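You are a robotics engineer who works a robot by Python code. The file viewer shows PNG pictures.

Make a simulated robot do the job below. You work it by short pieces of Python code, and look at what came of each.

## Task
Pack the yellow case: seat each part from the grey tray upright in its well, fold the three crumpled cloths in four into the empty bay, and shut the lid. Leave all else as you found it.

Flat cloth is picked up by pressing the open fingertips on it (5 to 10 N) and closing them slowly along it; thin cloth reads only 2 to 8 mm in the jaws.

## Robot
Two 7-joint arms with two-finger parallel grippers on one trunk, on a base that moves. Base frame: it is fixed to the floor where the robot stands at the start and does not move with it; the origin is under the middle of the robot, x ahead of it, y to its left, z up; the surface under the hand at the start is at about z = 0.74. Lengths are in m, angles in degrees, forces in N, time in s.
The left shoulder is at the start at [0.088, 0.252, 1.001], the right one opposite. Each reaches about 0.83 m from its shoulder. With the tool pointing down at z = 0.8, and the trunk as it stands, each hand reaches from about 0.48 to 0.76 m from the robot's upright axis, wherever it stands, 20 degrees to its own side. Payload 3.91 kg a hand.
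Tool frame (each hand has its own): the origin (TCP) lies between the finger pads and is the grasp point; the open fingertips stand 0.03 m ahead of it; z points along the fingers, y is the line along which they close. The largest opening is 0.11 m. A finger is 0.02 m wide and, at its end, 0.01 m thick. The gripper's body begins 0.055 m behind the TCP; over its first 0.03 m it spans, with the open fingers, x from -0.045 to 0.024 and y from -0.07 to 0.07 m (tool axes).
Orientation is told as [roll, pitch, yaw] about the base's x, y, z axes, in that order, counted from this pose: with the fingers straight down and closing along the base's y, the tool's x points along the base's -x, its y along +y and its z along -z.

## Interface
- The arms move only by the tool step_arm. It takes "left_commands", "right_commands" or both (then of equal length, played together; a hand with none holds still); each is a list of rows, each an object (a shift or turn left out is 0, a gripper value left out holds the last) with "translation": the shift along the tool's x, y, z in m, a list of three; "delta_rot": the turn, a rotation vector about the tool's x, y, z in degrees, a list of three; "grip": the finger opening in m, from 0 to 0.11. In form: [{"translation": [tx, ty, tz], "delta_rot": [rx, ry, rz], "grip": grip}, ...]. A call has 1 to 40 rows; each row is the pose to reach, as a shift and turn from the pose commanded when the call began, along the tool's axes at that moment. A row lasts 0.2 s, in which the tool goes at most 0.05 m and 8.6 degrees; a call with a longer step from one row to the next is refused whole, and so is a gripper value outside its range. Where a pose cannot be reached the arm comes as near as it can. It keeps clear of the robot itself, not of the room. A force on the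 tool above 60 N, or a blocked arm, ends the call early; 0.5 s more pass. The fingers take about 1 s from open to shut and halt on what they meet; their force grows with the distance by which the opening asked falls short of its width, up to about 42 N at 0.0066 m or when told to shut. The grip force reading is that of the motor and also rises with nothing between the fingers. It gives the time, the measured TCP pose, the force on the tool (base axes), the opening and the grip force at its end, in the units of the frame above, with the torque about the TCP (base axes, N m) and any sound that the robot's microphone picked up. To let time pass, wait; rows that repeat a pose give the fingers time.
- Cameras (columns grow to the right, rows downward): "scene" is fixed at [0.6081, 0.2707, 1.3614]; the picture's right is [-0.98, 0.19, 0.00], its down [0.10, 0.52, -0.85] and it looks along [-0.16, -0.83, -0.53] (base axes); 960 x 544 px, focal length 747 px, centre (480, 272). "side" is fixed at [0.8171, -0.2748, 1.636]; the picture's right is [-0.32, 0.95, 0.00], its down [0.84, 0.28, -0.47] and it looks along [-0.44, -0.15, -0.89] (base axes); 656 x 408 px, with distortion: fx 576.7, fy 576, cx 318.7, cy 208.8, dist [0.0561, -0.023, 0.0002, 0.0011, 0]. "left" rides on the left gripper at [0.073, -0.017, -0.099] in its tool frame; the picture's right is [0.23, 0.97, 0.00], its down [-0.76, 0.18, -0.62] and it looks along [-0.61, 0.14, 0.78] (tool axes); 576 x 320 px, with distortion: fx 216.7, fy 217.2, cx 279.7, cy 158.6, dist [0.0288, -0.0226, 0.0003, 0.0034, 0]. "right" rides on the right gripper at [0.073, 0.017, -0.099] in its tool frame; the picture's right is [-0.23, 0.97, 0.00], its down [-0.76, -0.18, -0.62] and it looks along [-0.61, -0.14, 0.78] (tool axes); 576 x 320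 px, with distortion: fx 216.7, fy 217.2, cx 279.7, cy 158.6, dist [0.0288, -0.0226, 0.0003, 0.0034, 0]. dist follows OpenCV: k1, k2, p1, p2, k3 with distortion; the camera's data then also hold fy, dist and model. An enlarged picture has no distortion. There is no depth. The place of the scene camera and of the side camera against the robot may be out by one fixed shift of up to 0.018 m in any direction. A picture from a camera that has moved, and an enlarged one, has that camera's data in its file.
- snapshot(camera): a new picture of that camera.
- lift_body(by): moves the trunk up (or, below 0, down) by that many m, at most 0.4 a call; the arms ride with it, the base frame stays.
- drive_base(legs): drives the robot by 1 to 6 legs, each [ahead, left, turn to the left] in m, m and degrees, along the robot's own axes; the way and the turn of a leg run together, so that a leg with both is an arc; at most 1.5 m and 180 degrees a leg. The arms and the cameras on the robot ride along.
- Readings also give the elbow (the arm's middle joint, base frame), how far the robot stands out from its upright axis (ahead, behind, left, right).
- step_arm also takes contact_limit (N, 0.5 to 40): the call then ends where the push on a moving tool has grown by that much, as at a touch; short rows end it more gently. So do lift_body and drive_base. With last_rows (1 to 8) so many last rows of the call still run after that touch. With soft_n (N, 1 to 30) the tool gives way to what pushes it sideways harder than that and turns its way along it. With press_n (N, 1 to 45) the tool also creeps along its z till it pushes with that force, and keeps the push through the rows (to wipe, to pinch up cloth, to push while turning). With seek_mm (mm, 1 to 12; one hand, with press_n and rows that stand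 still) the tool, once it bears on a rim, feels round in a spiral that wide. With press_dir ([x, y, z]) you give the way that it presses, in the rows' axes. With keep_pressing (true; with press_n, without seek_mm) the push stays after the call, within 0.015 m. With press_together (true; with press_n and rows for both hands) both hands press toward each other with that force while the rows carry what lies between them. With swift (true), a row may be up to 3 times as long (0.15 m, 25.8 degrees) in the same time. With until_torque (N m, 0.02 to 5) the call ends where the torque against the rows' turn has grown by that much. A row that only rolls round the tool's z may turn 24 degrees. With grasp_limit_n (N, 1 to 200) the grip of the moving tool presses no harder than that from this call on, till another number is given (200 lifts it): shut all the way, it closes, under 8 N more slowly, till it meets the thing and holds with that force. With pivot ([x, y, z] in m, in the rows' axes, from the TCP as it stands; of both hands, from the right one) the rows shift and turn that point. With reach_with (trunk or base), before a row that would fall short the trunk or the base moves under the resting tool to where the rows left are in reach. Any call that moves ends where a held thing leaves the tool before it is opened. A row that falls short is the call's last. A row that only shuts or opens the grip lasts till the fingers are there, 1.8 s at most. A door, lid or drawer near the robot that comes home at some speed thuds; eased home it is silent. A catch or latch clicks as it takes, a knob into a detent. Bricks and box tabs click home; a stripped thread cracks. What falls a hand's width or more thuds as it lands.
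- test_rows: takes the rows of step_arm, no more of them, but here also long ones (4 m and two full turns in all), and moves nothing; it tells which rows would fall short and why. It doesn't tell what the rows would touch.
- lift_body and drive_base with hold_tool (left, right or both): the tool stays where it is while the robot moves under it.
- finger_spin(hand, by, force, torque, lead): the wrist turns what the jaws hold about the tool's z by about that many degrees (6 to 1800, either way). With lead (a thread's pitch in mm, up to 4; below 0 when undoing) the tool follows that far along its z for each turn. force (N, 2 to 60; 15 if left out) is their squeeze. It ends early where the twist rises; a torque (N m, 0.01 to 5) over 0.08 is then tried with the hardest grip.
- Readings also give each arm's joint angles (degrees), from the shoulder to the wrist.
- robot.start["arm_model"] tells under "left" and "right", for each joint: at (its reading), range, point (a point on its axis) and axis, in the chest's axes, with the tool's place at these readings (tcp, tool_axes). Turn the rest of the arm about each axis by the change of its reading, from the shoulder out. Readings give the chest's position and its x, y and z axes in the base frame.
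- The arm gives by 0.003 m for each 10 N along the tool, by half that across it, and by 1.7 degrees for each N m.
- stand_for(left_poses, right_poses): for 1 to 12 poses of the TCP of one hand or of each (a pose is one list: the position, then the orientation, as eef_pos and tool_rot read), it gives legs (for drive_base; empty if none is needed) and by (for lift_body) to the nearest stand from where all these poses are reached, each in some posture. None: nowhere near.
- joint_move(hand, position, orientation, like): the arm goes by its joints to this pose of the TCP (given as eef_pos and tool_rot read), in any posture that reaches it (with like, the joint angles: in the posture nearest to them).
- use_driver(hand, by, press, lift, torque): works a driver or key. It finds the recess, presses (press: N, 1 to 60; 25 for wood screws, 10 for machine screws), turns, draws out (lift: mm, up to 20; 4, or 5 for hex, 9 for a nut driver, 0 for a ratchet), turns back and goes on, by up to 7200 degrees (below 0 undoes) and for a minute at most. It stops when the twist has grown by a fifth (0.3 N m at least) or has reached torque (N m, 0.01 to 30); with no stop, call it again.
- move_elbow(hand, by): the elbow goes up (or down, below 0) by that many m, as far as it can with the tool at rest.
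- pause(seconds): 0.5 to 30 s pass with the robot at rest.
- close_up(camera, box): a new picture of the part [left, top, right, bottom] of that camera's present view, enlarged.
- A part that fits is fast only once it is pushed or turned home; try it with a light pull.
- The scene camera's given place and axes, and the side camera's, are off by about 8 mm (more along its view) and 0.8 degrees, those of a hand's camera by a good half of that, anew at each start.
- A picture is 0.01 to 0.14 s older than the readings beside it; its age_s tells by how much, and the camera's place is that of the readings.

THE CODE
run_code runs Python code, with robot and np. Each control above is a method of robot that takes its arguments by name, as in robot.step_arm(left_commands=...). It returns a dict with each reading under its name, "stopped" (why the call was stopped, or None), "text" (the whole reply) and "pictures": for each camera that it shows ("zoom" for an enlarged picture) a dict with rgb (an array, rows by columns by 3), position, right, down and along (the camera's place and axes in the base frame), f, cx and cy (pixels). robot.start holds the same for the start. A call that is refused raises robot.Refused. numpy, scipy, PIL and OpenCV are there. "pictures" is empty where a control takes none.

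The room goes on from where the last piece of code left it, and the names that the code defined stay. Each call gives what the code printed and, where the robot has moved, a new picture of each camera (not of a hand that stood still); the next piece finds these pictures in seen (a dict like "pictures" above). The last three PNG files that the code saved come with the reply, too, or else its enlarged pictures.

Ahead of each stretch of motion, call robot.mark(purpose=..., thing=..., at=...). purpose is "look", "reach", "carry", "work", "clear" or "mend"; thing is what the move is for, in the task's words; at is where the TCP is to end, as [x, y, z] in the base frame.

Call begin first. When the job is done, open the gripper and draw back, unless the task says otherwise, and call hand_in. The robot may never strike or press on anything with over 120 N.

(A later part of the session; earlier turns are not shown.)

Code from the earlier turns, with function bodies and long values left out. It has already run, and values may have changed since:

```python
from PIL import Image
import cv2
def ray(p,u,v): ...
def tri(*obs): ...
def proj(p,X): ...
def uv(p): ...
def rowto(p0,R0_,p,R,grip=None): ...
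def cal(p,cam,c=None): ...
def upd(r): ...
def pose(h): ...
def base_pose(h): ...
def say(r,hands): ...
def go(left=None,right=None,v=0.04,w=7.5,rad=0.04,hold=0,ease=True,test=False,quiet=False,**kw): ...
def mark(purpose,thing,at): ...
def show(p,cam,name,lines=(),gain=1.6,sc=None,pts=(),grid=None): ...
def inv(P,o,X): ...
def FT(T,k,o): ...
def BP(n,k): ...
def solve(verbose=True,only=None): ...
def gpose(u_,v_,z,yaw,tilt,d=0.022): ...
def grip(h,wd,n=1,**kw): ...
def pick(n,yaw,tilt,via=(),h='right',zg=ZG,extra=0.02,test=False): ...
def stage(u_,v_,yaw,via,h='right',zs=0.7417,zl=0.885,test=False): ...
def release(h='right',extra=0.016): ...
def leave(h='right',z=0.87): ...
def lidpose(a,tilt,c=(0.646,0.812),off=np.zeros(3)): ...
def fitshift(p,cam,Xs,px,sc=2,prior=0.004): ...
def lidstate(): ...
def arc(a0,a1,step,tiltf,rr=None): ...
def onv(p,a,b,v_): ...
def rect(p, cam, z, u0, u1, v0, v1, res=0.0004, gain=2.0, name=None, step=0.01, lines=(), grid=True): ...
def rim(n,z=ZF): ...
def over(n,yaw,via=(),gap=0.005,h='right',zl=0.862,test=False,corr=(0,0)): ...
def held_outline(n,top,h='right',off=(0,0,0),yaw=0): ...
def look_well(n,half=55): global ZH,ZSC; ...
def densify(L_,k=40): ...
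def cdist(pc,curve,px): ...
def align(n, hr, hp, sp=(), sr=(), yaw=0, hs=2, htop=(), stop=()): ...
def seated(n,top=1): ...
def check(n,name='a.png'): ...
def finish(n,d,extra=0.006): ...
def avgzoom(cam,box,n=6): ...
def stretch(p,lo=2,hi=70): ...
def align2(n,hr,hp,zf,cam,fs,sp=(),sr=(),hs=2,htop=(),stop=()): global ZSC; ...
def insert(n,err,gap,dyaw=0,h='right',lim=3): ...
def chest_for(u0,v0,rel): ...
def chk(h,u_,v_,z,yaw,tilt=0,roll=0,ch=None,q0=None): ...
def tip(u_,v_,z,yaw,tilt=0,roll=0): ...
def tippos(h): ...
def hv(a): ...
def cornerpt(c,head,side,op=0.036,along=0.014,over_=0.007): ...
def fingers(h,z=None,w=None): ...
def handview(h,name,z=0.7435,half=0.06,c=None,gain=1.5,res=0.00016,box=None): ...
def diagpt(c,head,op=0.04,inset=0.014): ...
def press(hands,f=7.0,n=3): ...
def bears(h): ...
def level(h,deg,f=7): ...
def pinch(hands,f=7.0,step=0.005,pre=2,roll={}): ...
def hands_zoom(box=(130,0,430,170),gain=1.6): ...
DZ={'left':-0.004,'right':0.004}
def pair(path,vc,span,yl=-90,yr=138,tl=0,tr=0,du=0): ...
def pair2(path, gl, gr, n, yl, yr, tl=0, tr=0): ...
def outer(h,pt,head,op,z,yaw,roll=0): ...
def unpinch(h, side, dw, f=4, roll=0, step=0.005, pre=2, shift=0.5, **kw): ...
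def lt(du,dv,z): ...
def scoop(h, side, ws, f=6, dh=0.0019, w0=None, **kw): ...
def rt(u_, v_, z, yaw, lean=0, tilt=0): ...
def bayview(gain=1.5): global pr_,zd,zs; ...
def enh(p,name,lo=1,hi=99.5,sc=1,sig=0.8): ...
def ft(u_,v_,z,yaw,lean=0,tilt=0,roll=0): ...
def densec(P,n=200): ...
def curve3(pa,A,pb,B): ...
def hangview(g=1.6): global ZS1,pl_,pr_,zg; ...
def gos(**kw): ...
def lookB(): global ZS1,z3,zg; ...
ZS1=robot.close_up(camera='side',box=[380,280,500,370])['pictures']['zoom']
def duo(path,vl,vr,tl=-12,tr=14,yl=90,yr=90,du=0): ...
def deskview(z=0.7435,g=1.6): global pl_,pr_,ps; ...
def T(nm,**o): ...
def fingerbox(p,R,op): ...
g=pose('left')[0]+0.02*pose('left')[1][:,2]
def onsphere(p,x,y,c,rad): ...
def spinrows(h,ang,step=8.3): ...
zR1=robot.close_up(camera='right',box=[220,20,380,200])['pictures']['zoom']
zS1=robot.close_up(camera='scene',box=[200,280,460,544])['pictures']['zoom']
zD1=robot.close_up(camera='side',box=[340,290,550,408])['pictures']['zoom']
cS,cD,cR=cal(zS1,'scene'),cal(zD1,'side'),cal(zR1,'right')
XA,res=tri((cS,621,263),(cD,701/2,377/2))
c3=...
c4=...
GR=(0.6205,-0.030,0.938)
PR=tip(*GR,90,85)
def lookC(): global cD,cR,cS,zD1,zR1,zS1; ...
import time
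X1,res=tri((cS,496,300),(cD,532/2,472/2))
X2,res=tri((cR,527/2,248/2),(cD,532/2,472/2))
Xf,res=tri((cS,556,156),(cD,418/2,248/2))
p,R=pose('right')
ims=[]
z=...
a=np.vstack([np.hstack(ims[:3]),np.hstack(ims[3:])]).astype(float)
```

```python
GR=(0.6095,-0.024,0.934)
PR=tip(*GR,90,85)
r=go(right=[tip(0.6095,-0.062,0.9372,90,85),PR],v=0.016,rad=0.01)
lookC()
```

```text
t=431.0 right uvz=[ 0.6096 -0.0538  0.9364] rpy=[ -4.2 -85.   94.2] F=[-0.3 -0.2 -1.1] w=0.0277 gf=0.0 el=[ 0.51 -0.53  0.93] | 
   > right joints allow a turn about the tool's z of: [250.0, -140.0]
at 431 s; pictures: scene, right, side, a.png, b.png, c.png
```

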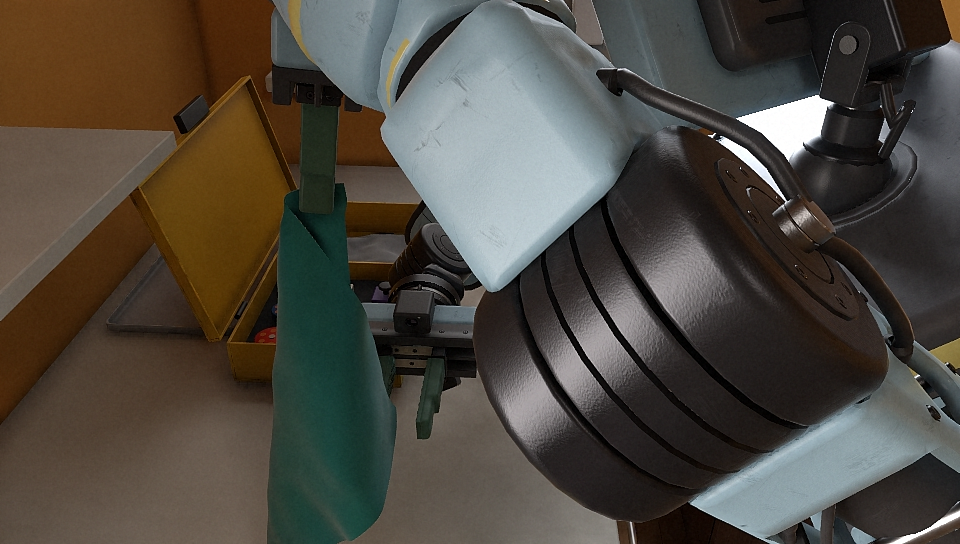

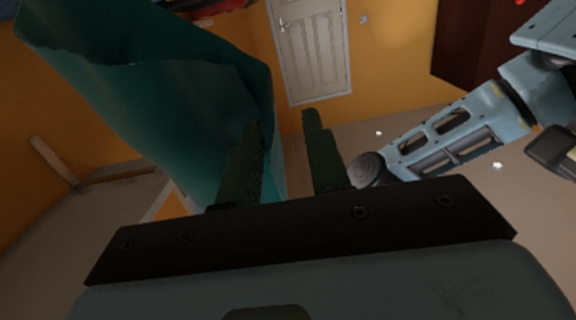

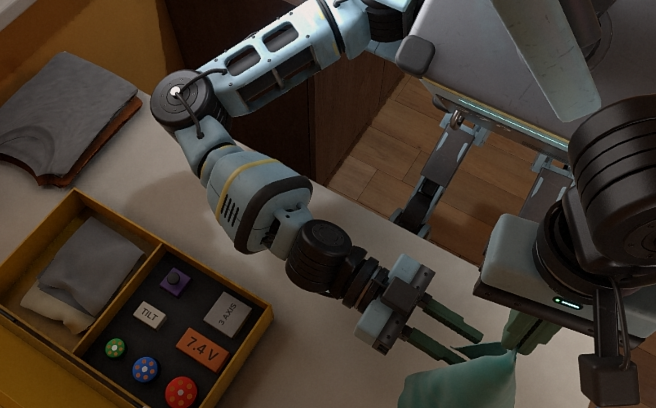

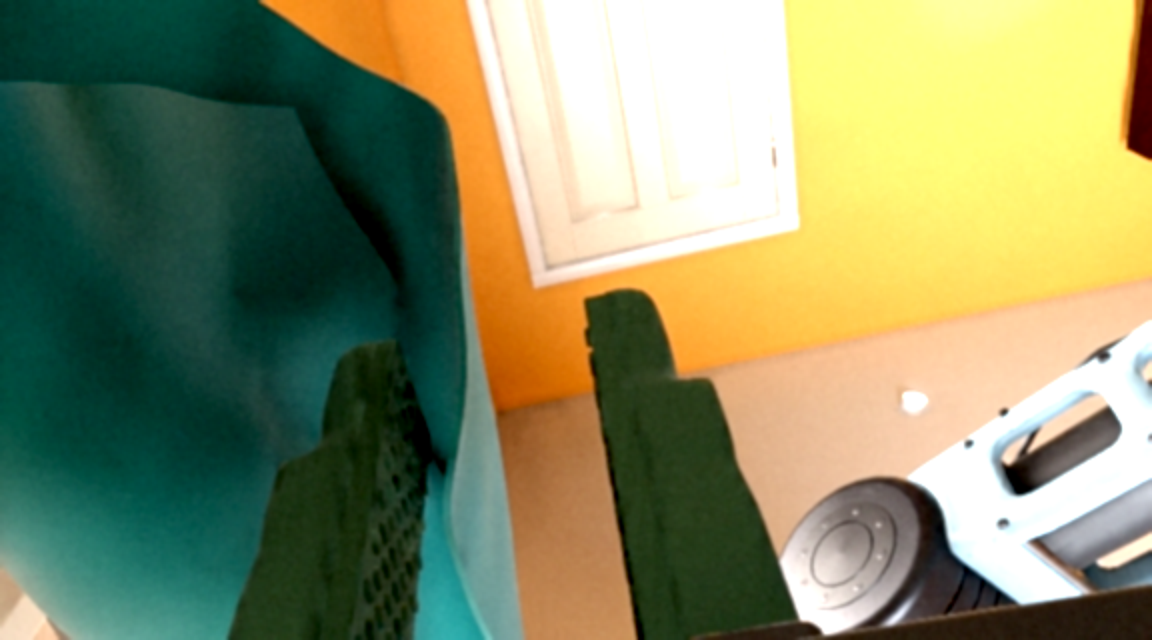

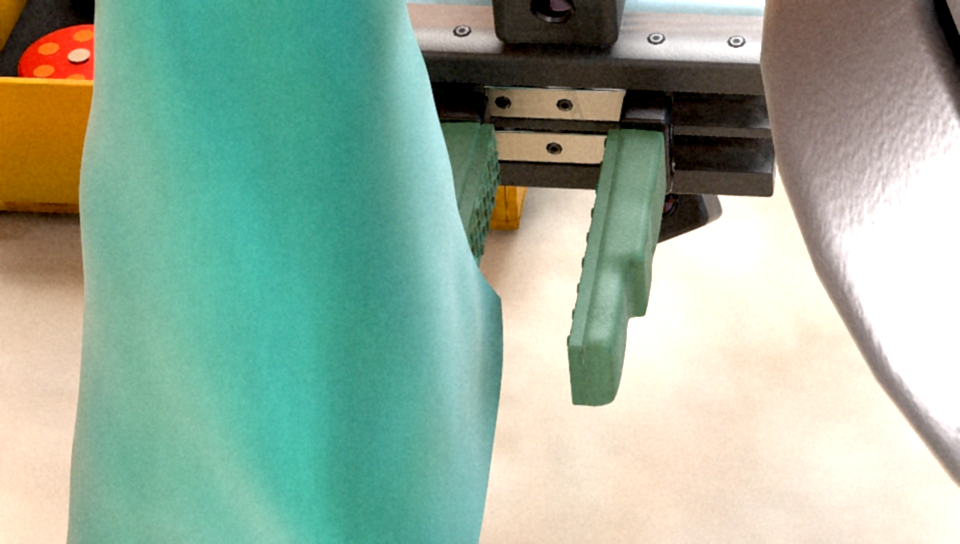

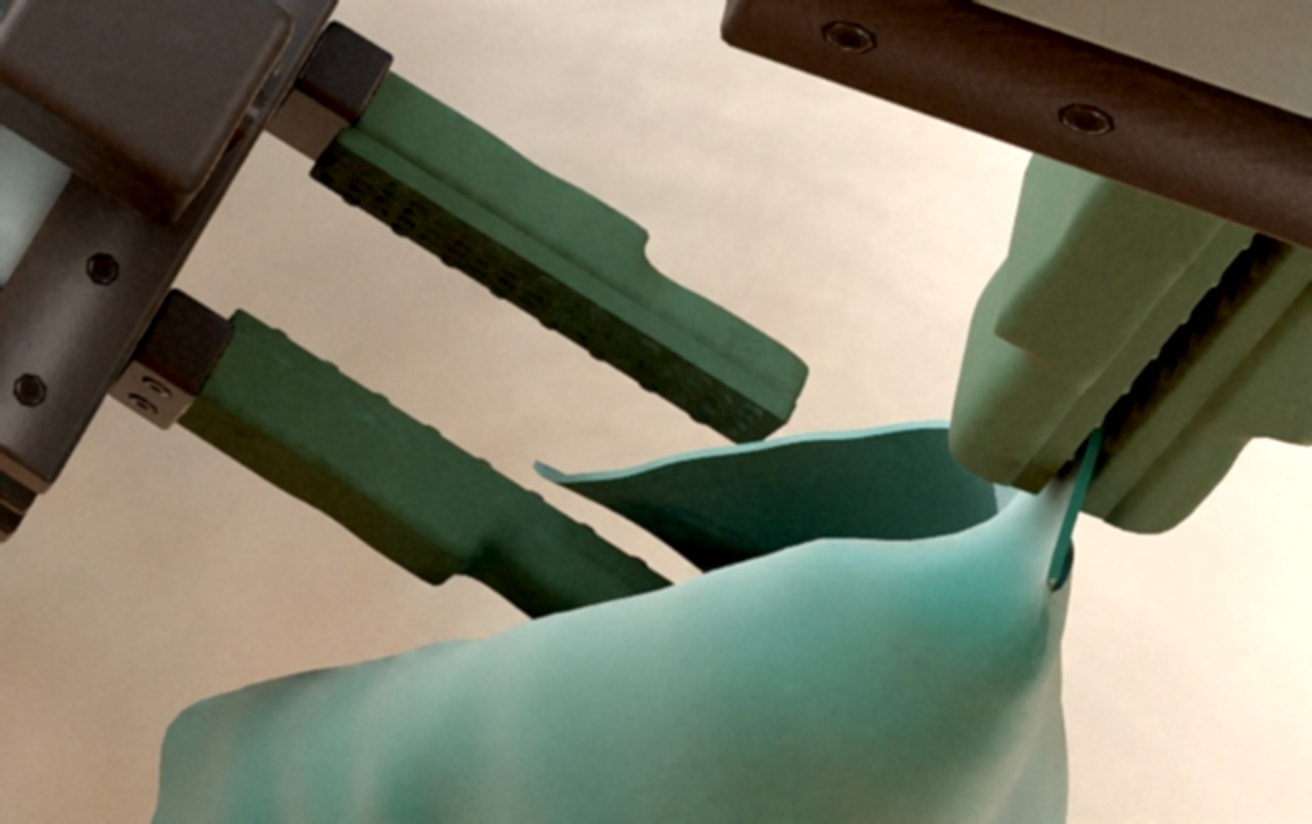

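```python
r=upd(robot.step_arm(right_commands=[{'translation':[0,-0.003,0],'grip':0.014},{'translation':[0,-0.005,0],'grip':0.0},{'translation':[0,-0.005,0],'grip':0.0}],grasp_limit_n=200));say(r,['right'])
lookC()
```

```text
t=431.8 right uvz=[ 0.6146 -0.0545  0.937 ] rpy=[ -4.9 -84.9  94.9] F=[-0.3  0.  -0.7] w=0.0019 gf=41.6 el=[ 0.51 -0.53  0.93] | 
   > right joints allow a turn about the tool's z of: [250.0, -130.0]
at 432 s; pictures: scene, right, side, a.png, b.png, c.png
```

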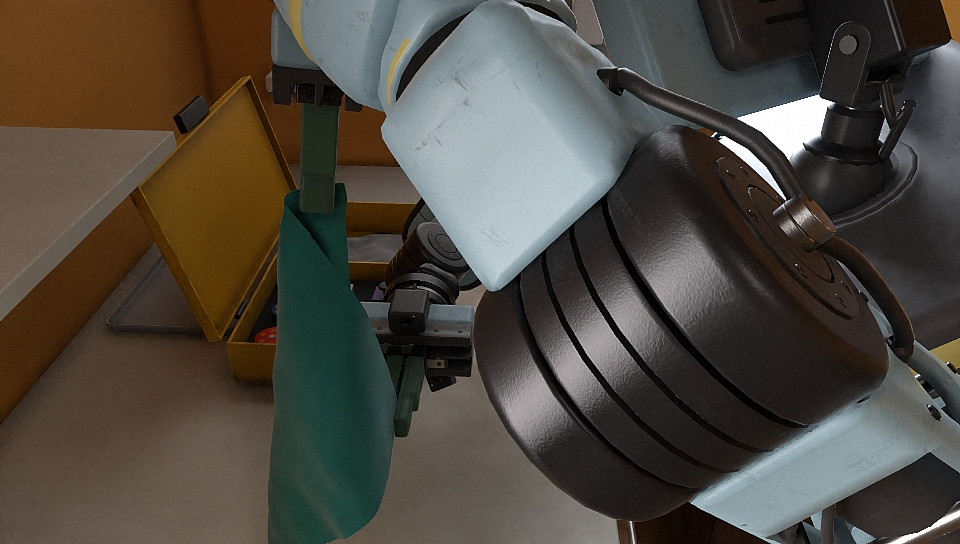

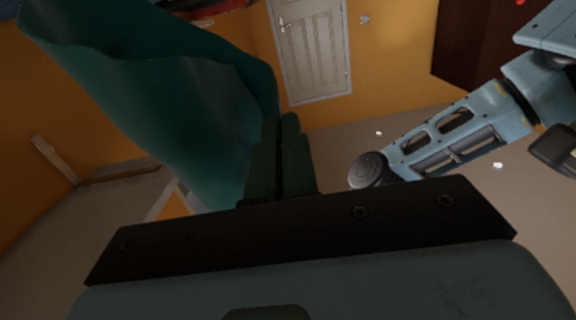

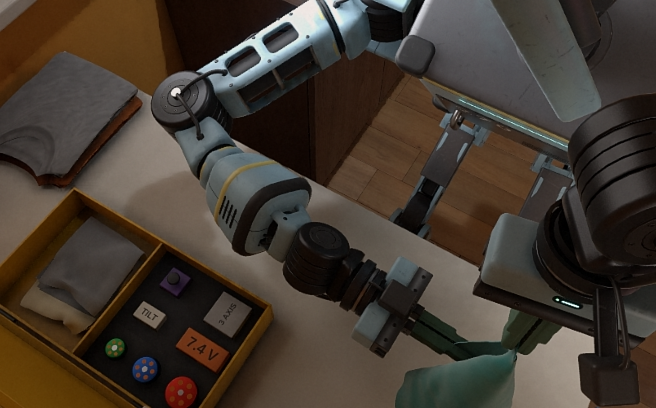

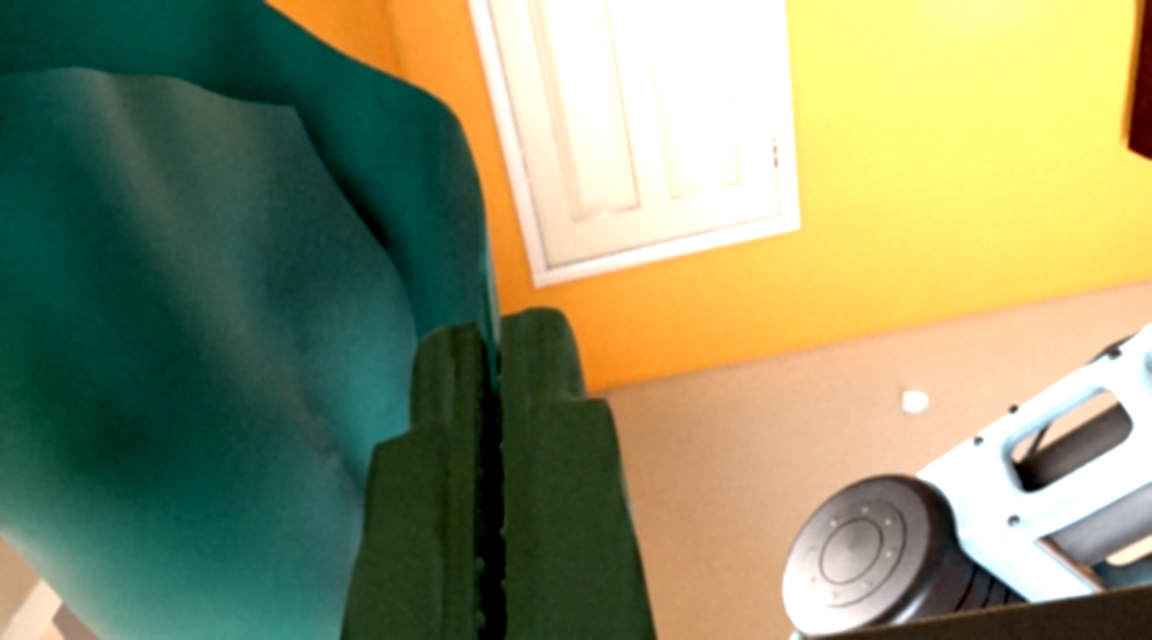

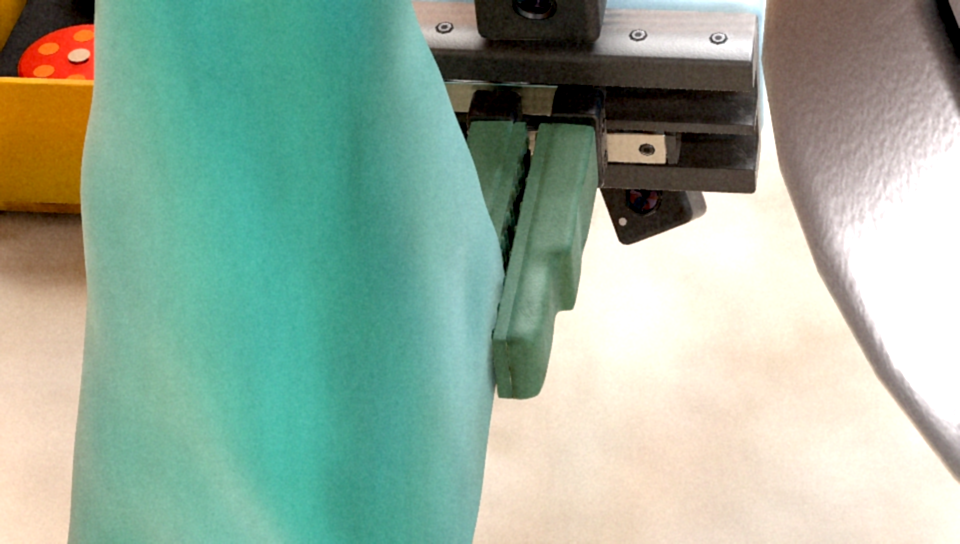

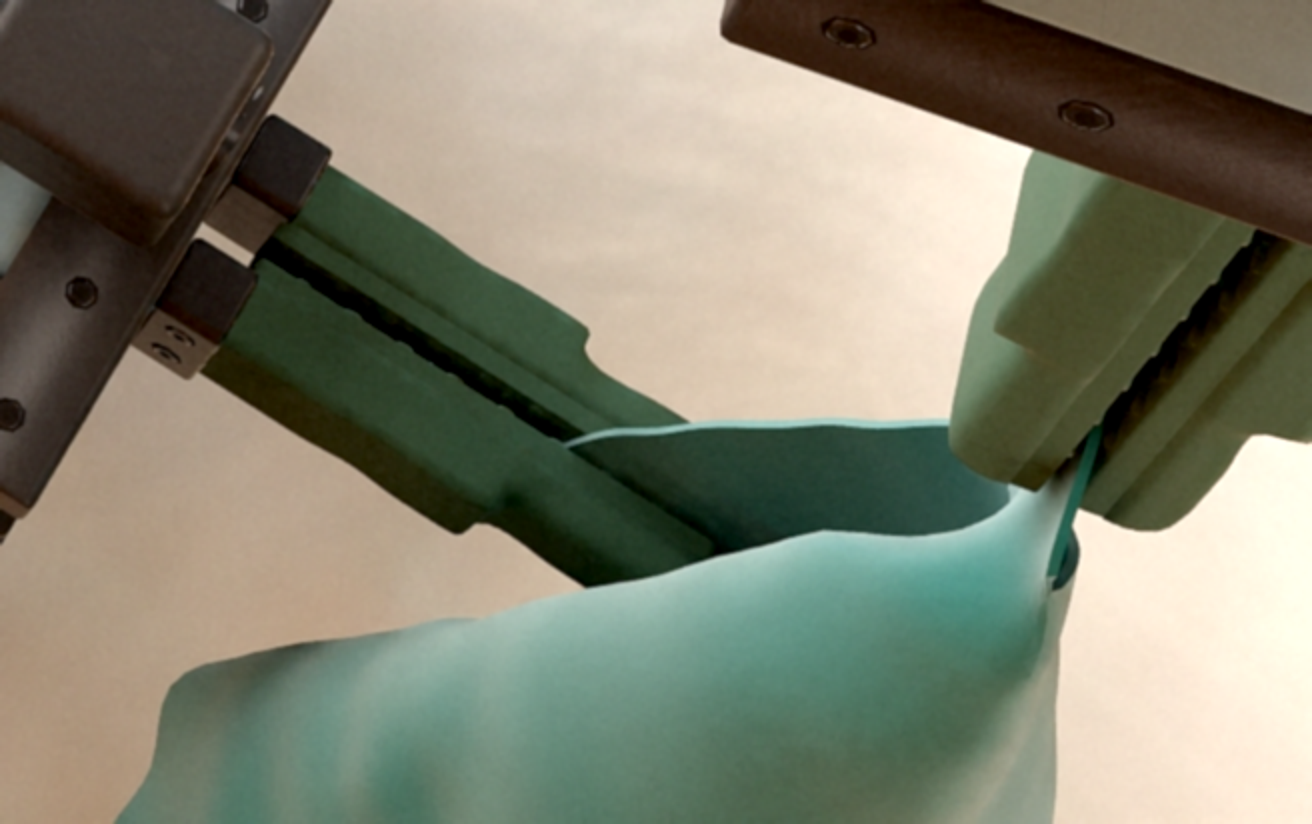

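```python
def torows(h,L_,start=None):
    p0,Rs=start or base_pose(h);out=[rowto(p0,Rs,p,R,g) for p,R,g in L_];prev=np.zeros(3)
    for r_ in out:
        rv=np.array(r_['delta_rot'],float);n=np.linalg.norm(rv)
        if n>1:
            alt=rv-360*rv/n
            if np.linalg.norm(alt-prev)<np.linalg.norm(rv-prev): rv=alt
        r_['delta_rot']=[float(x) for x in rv];prev=rv
    return out
Lp=[tip(0.655,-0.015,1.128,-120,-8),tip(0.65,-0.01,1.128,-65,-8),tip(0.64,0.0,1.125,-10,-8),tip(0.63,0.01,1.11,40,-10),tip(0.615,0.02,1.07,76,-12),tip(0.603,0.024,1.015,89,-12)]
Rp=[tip(0.617,-0.05,0.939,90,83),tip(0.62,-0.085,0.948,90,76),tip(0.62,-0.122,0.963,90,64),tip(0.615,-0.16,0.99,90,48),tip(0.606,-0.186,1.018,90,29),tip(0.602,-0.200,1.022,90,14)]
for a,b in zip(Lp,Rp): print(round(np.linalg.norm(a[0]+0.03*a[1][:,2]-b[0]-0.03*b[1][:,2]),3),end=' ')
mark('work','teal cloth',Rp[-1][0])
r=gos(left=Lp,right=Rp,w=8.2,v=0.03)
hangview()
```

```text
0.196 0.197 0.204 0.209 0.213 0.224 34 rows: every row is in reach
t=439.1 left uvz=[0.6026 0.03   1.044 ] rpy=[-0.2 12.1 88.8] F=[ 0.4 -0.   0.5] w=0.0019 gf=42.0 el=[0.46 0.33 1.16] | right uvz=[ 0.6025 -0.2073  1.0511] rpy=[  0.2 -14.1  90. ] F=[ 0.3 -0.  -0.9] w=0.0019 gf=41.7 el=[ 0.49 -0.53  1.15] | 
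   > left joints allow a turn about the tool's z of: [340.0, -20.0] / right joints allow a turn about the tool's z of: [190.0, -160.0]
at 440 s; pictures: scene, right, left, side, a.png, b.png, c.png
```

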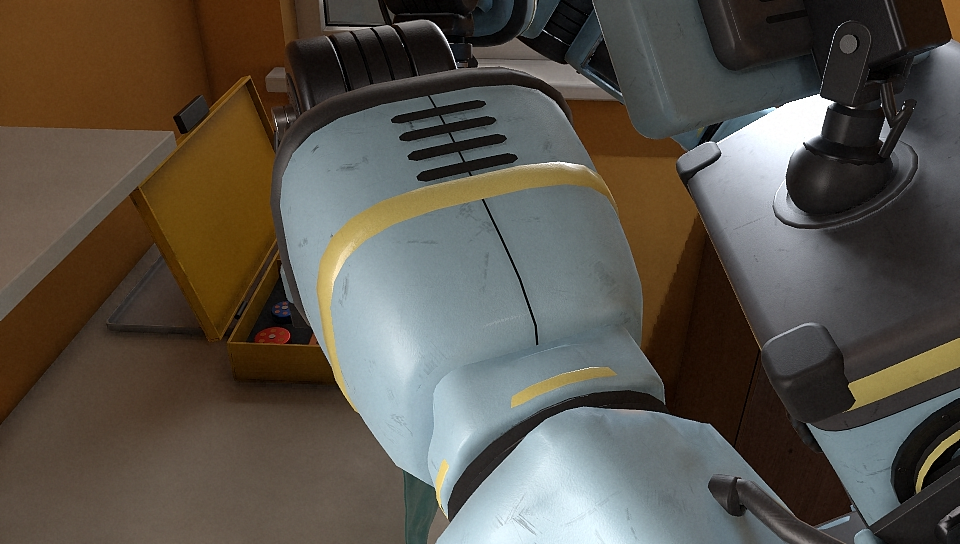

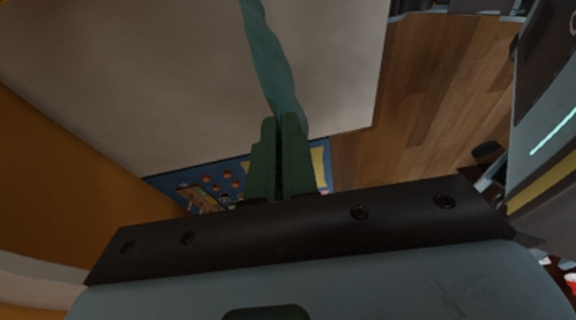

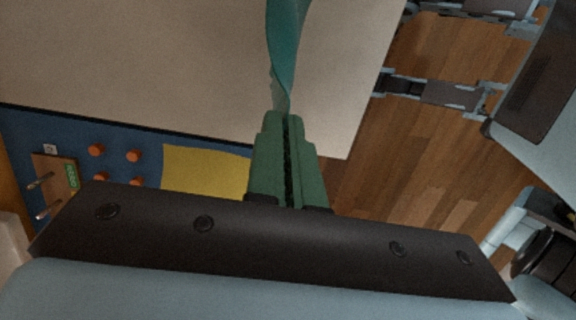

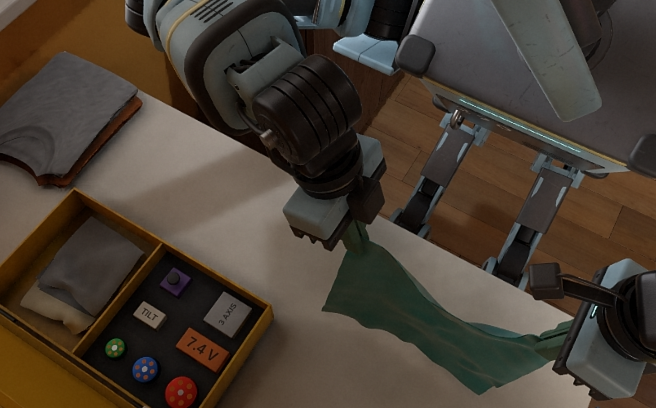

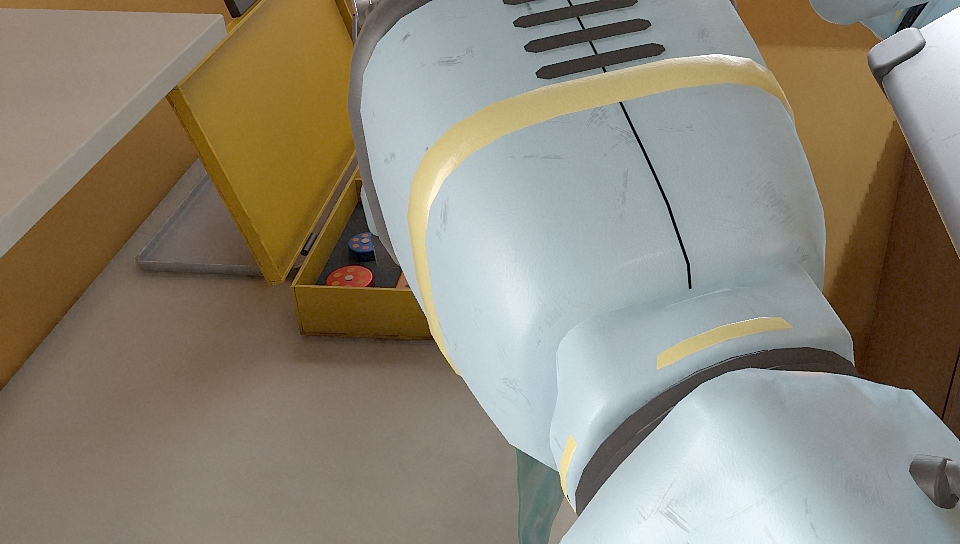

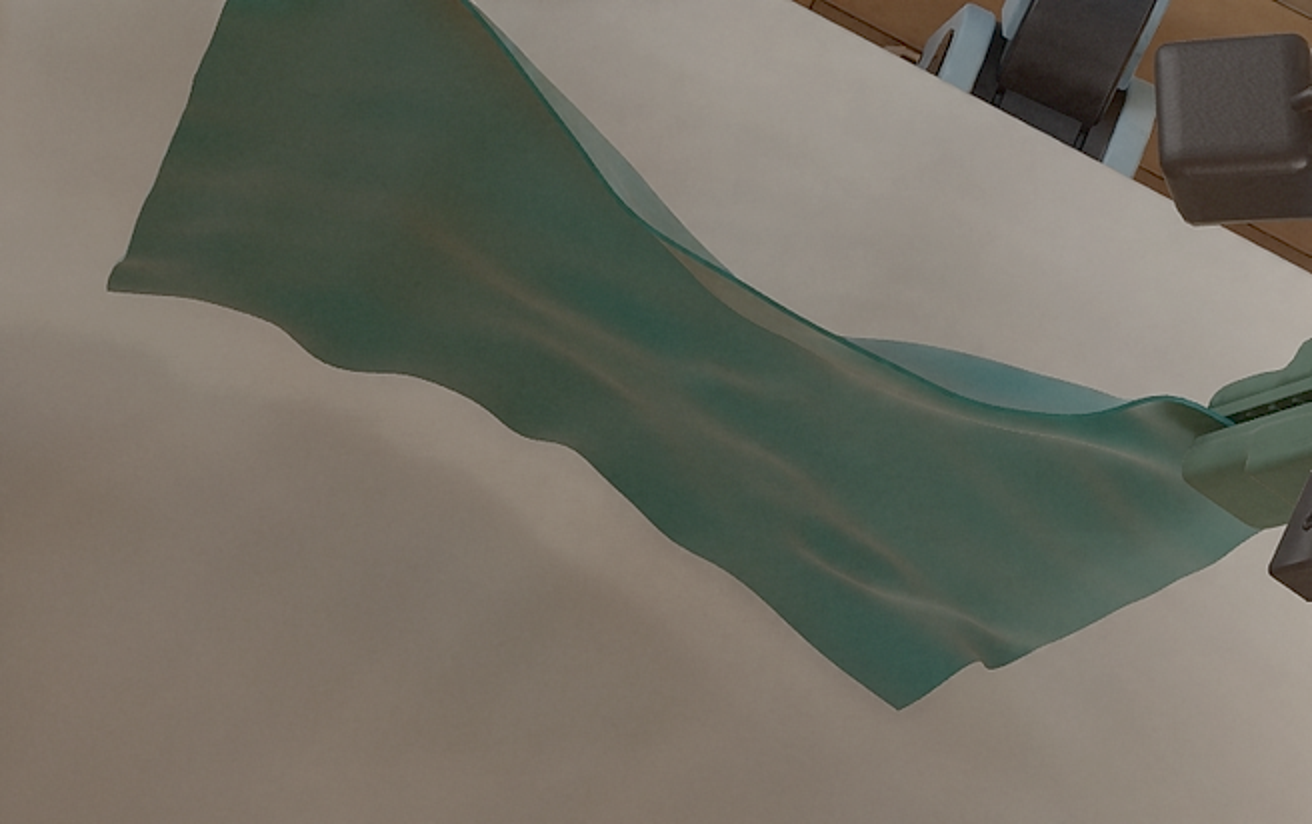

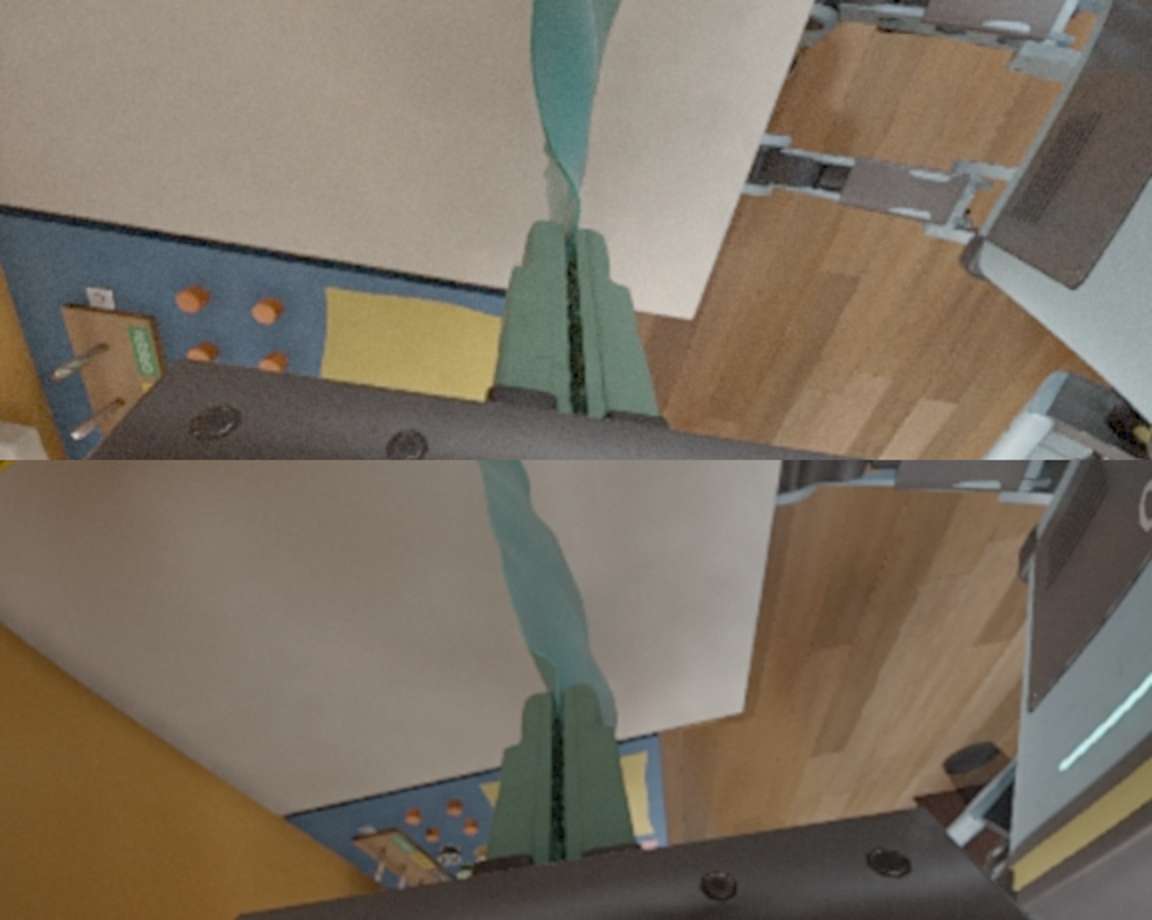

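```python
def hitu(p,x,y,u_):
    o,d=ray(p,x,y);o_,d_=uv(o),uv(d);t=(u_-o_[0])/d_[0];return (o_+t*d_).round(4)
cD=cal(ZS1,'side')
for nm,q in dict(BR=(108,290),BL=(898,710),topL=(1230,425),cornerL=(1258,530)).items(): print(nm,hitu(cD,q[0]/2,q[1]/2,0.602))
za=robot.close_up(camera='side',box=[310,200,410,290])['pictures']['zoom'];enh(za,'a.png',sc=2)
zb=robot.close_up(camera='side',box=[490,300,590,390])['pictures']['zoom'];enh(zb,'b.png',sc=2)
zl=robot.close_up(camera='left',box=[200,0,380,190])['pictures']['zoom'];zr_=robot.close_up(camera='right',box=[200,0,380,190])['pictures']['zoom']
a=np.hstack([np.asarray(zl['rgb'])[:,130:450],np.asarray(zr_['rgb'])[:,130:450]]).astype(float)
Image.fromarray((255*(a/255)**(1/1.9)).astype(np.uint8)).resize((1280,640),Image.BICUBIC).save('c.png')
print(tippos('left'),tippos('right'))
```

```text
BR [ 0.602  -0.2492  0.6898]
BL [0.602  0.0205 0.7336]
topL [0.602  0.0165 1.0316]
cornerL [0.602  0.0378 0.9896]
[0.6025 0.0237 1.0147] [ 0.6024 -0.2     1.022 ]
at 441 s; pictures: a.png, b.png, c.png
```

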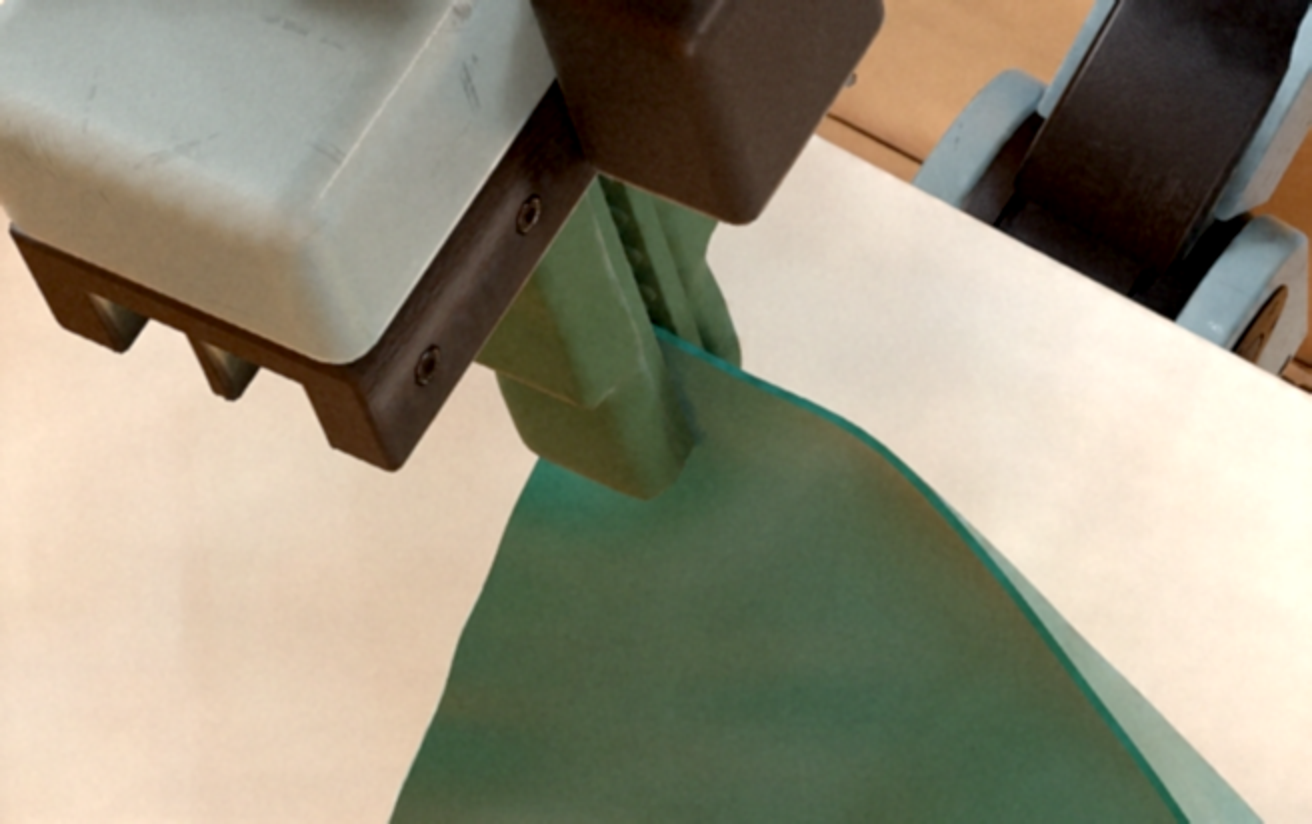

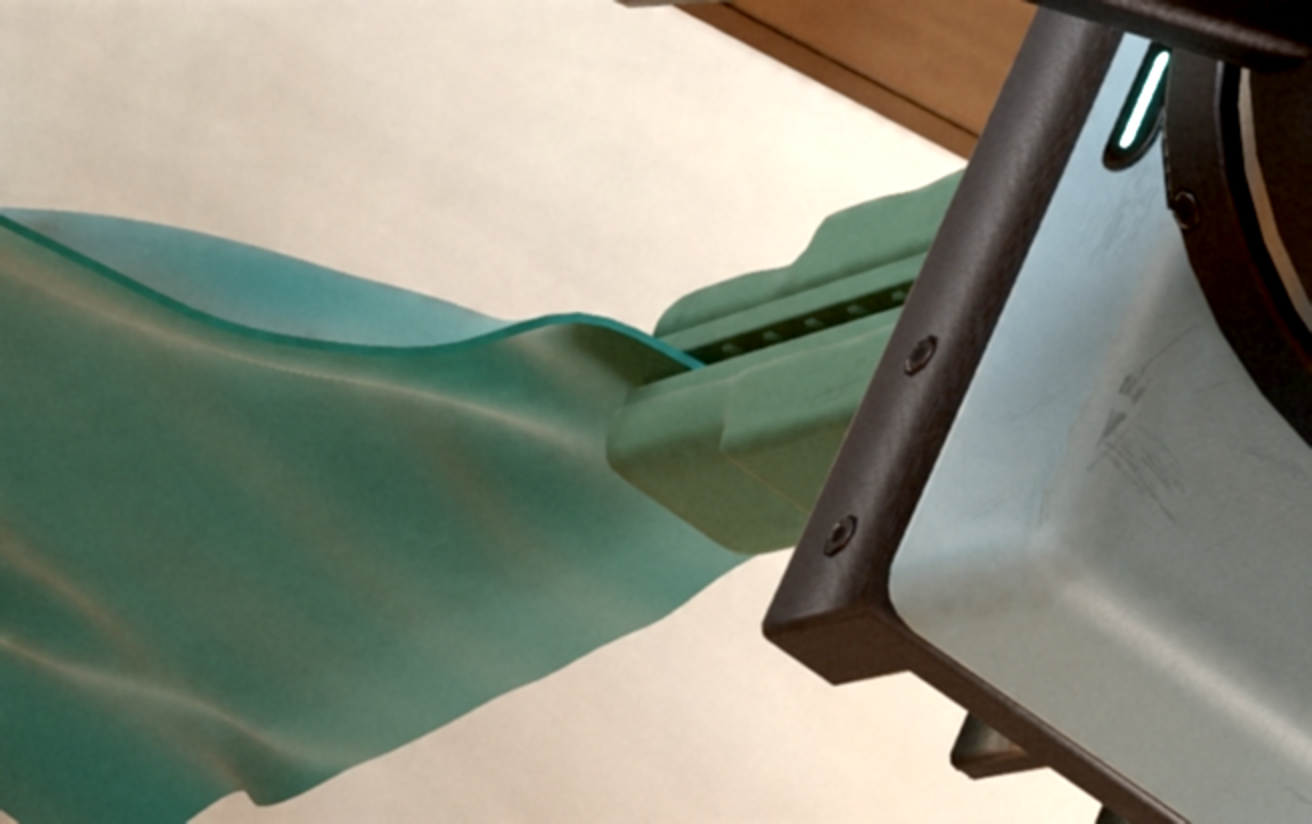

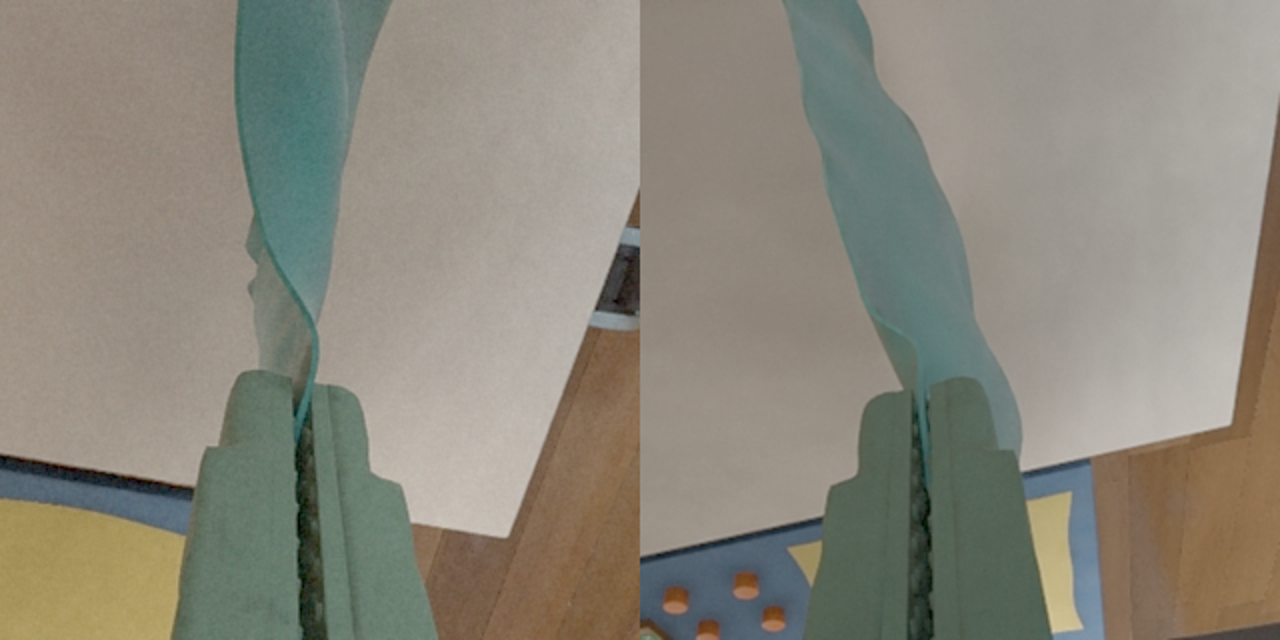

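```python
VL,VR=0.024,-0.208
def duo2(path,dl=(0,0),dr=(0,0)):
    return dict(left=[ft(a+dl[0],VL,z+dl[1]+DZ['left'],90,ln,-12) for a,z,ln in path],right=[ft(a+dr[0],VR,z+dr[1]+DZ['right'],90,ln,14) for a,z,ln in path])
P1=[(0.590,0.993,0),(0.603,0.972,0),(0.68,0.935,2),(0.755,0.865,6),(0.763,0.828,8)]
r=upd(robot.pause(seconds=1.0))
z=robot.close_up(camera='side',box=[300,270,560,408])['pictures']['zoom'];show(z,'side','b.png')
kw=duo2(P1,dl=(0,0.005),dr=(0,-0.002))
mark('work','teal cloth',kw['right'][-1][0])
r=gos(**kw,v=0.025)
deskview()
```

```text
13 rows: every row is in reach
t=444.5 left uvz=[0.759  0.0311 0.8575] rpy=[-7.9 12.1 88.4] F=[ 0.4 -0.   0.7] w=0.0019 gf=41.8 el=[0.52 0.29 1.07] | right uvz=[ 0.7591 -0.2154  0.8581] rpy=[ -8.1 -14.   92.2] F=[-0.1 -0.  -0.6] w=0.0019 gf=41.9 el=[ 0.53 -0.5   1.05] | 
   > left joints allow a turn about the tool's z of: [310.0, -30.0] / right joints allow a turn about the tool's z of: [210.0, -130.0]
at 445 s; pictures: scene, right, left, side, b.png, a.png, c.png
```

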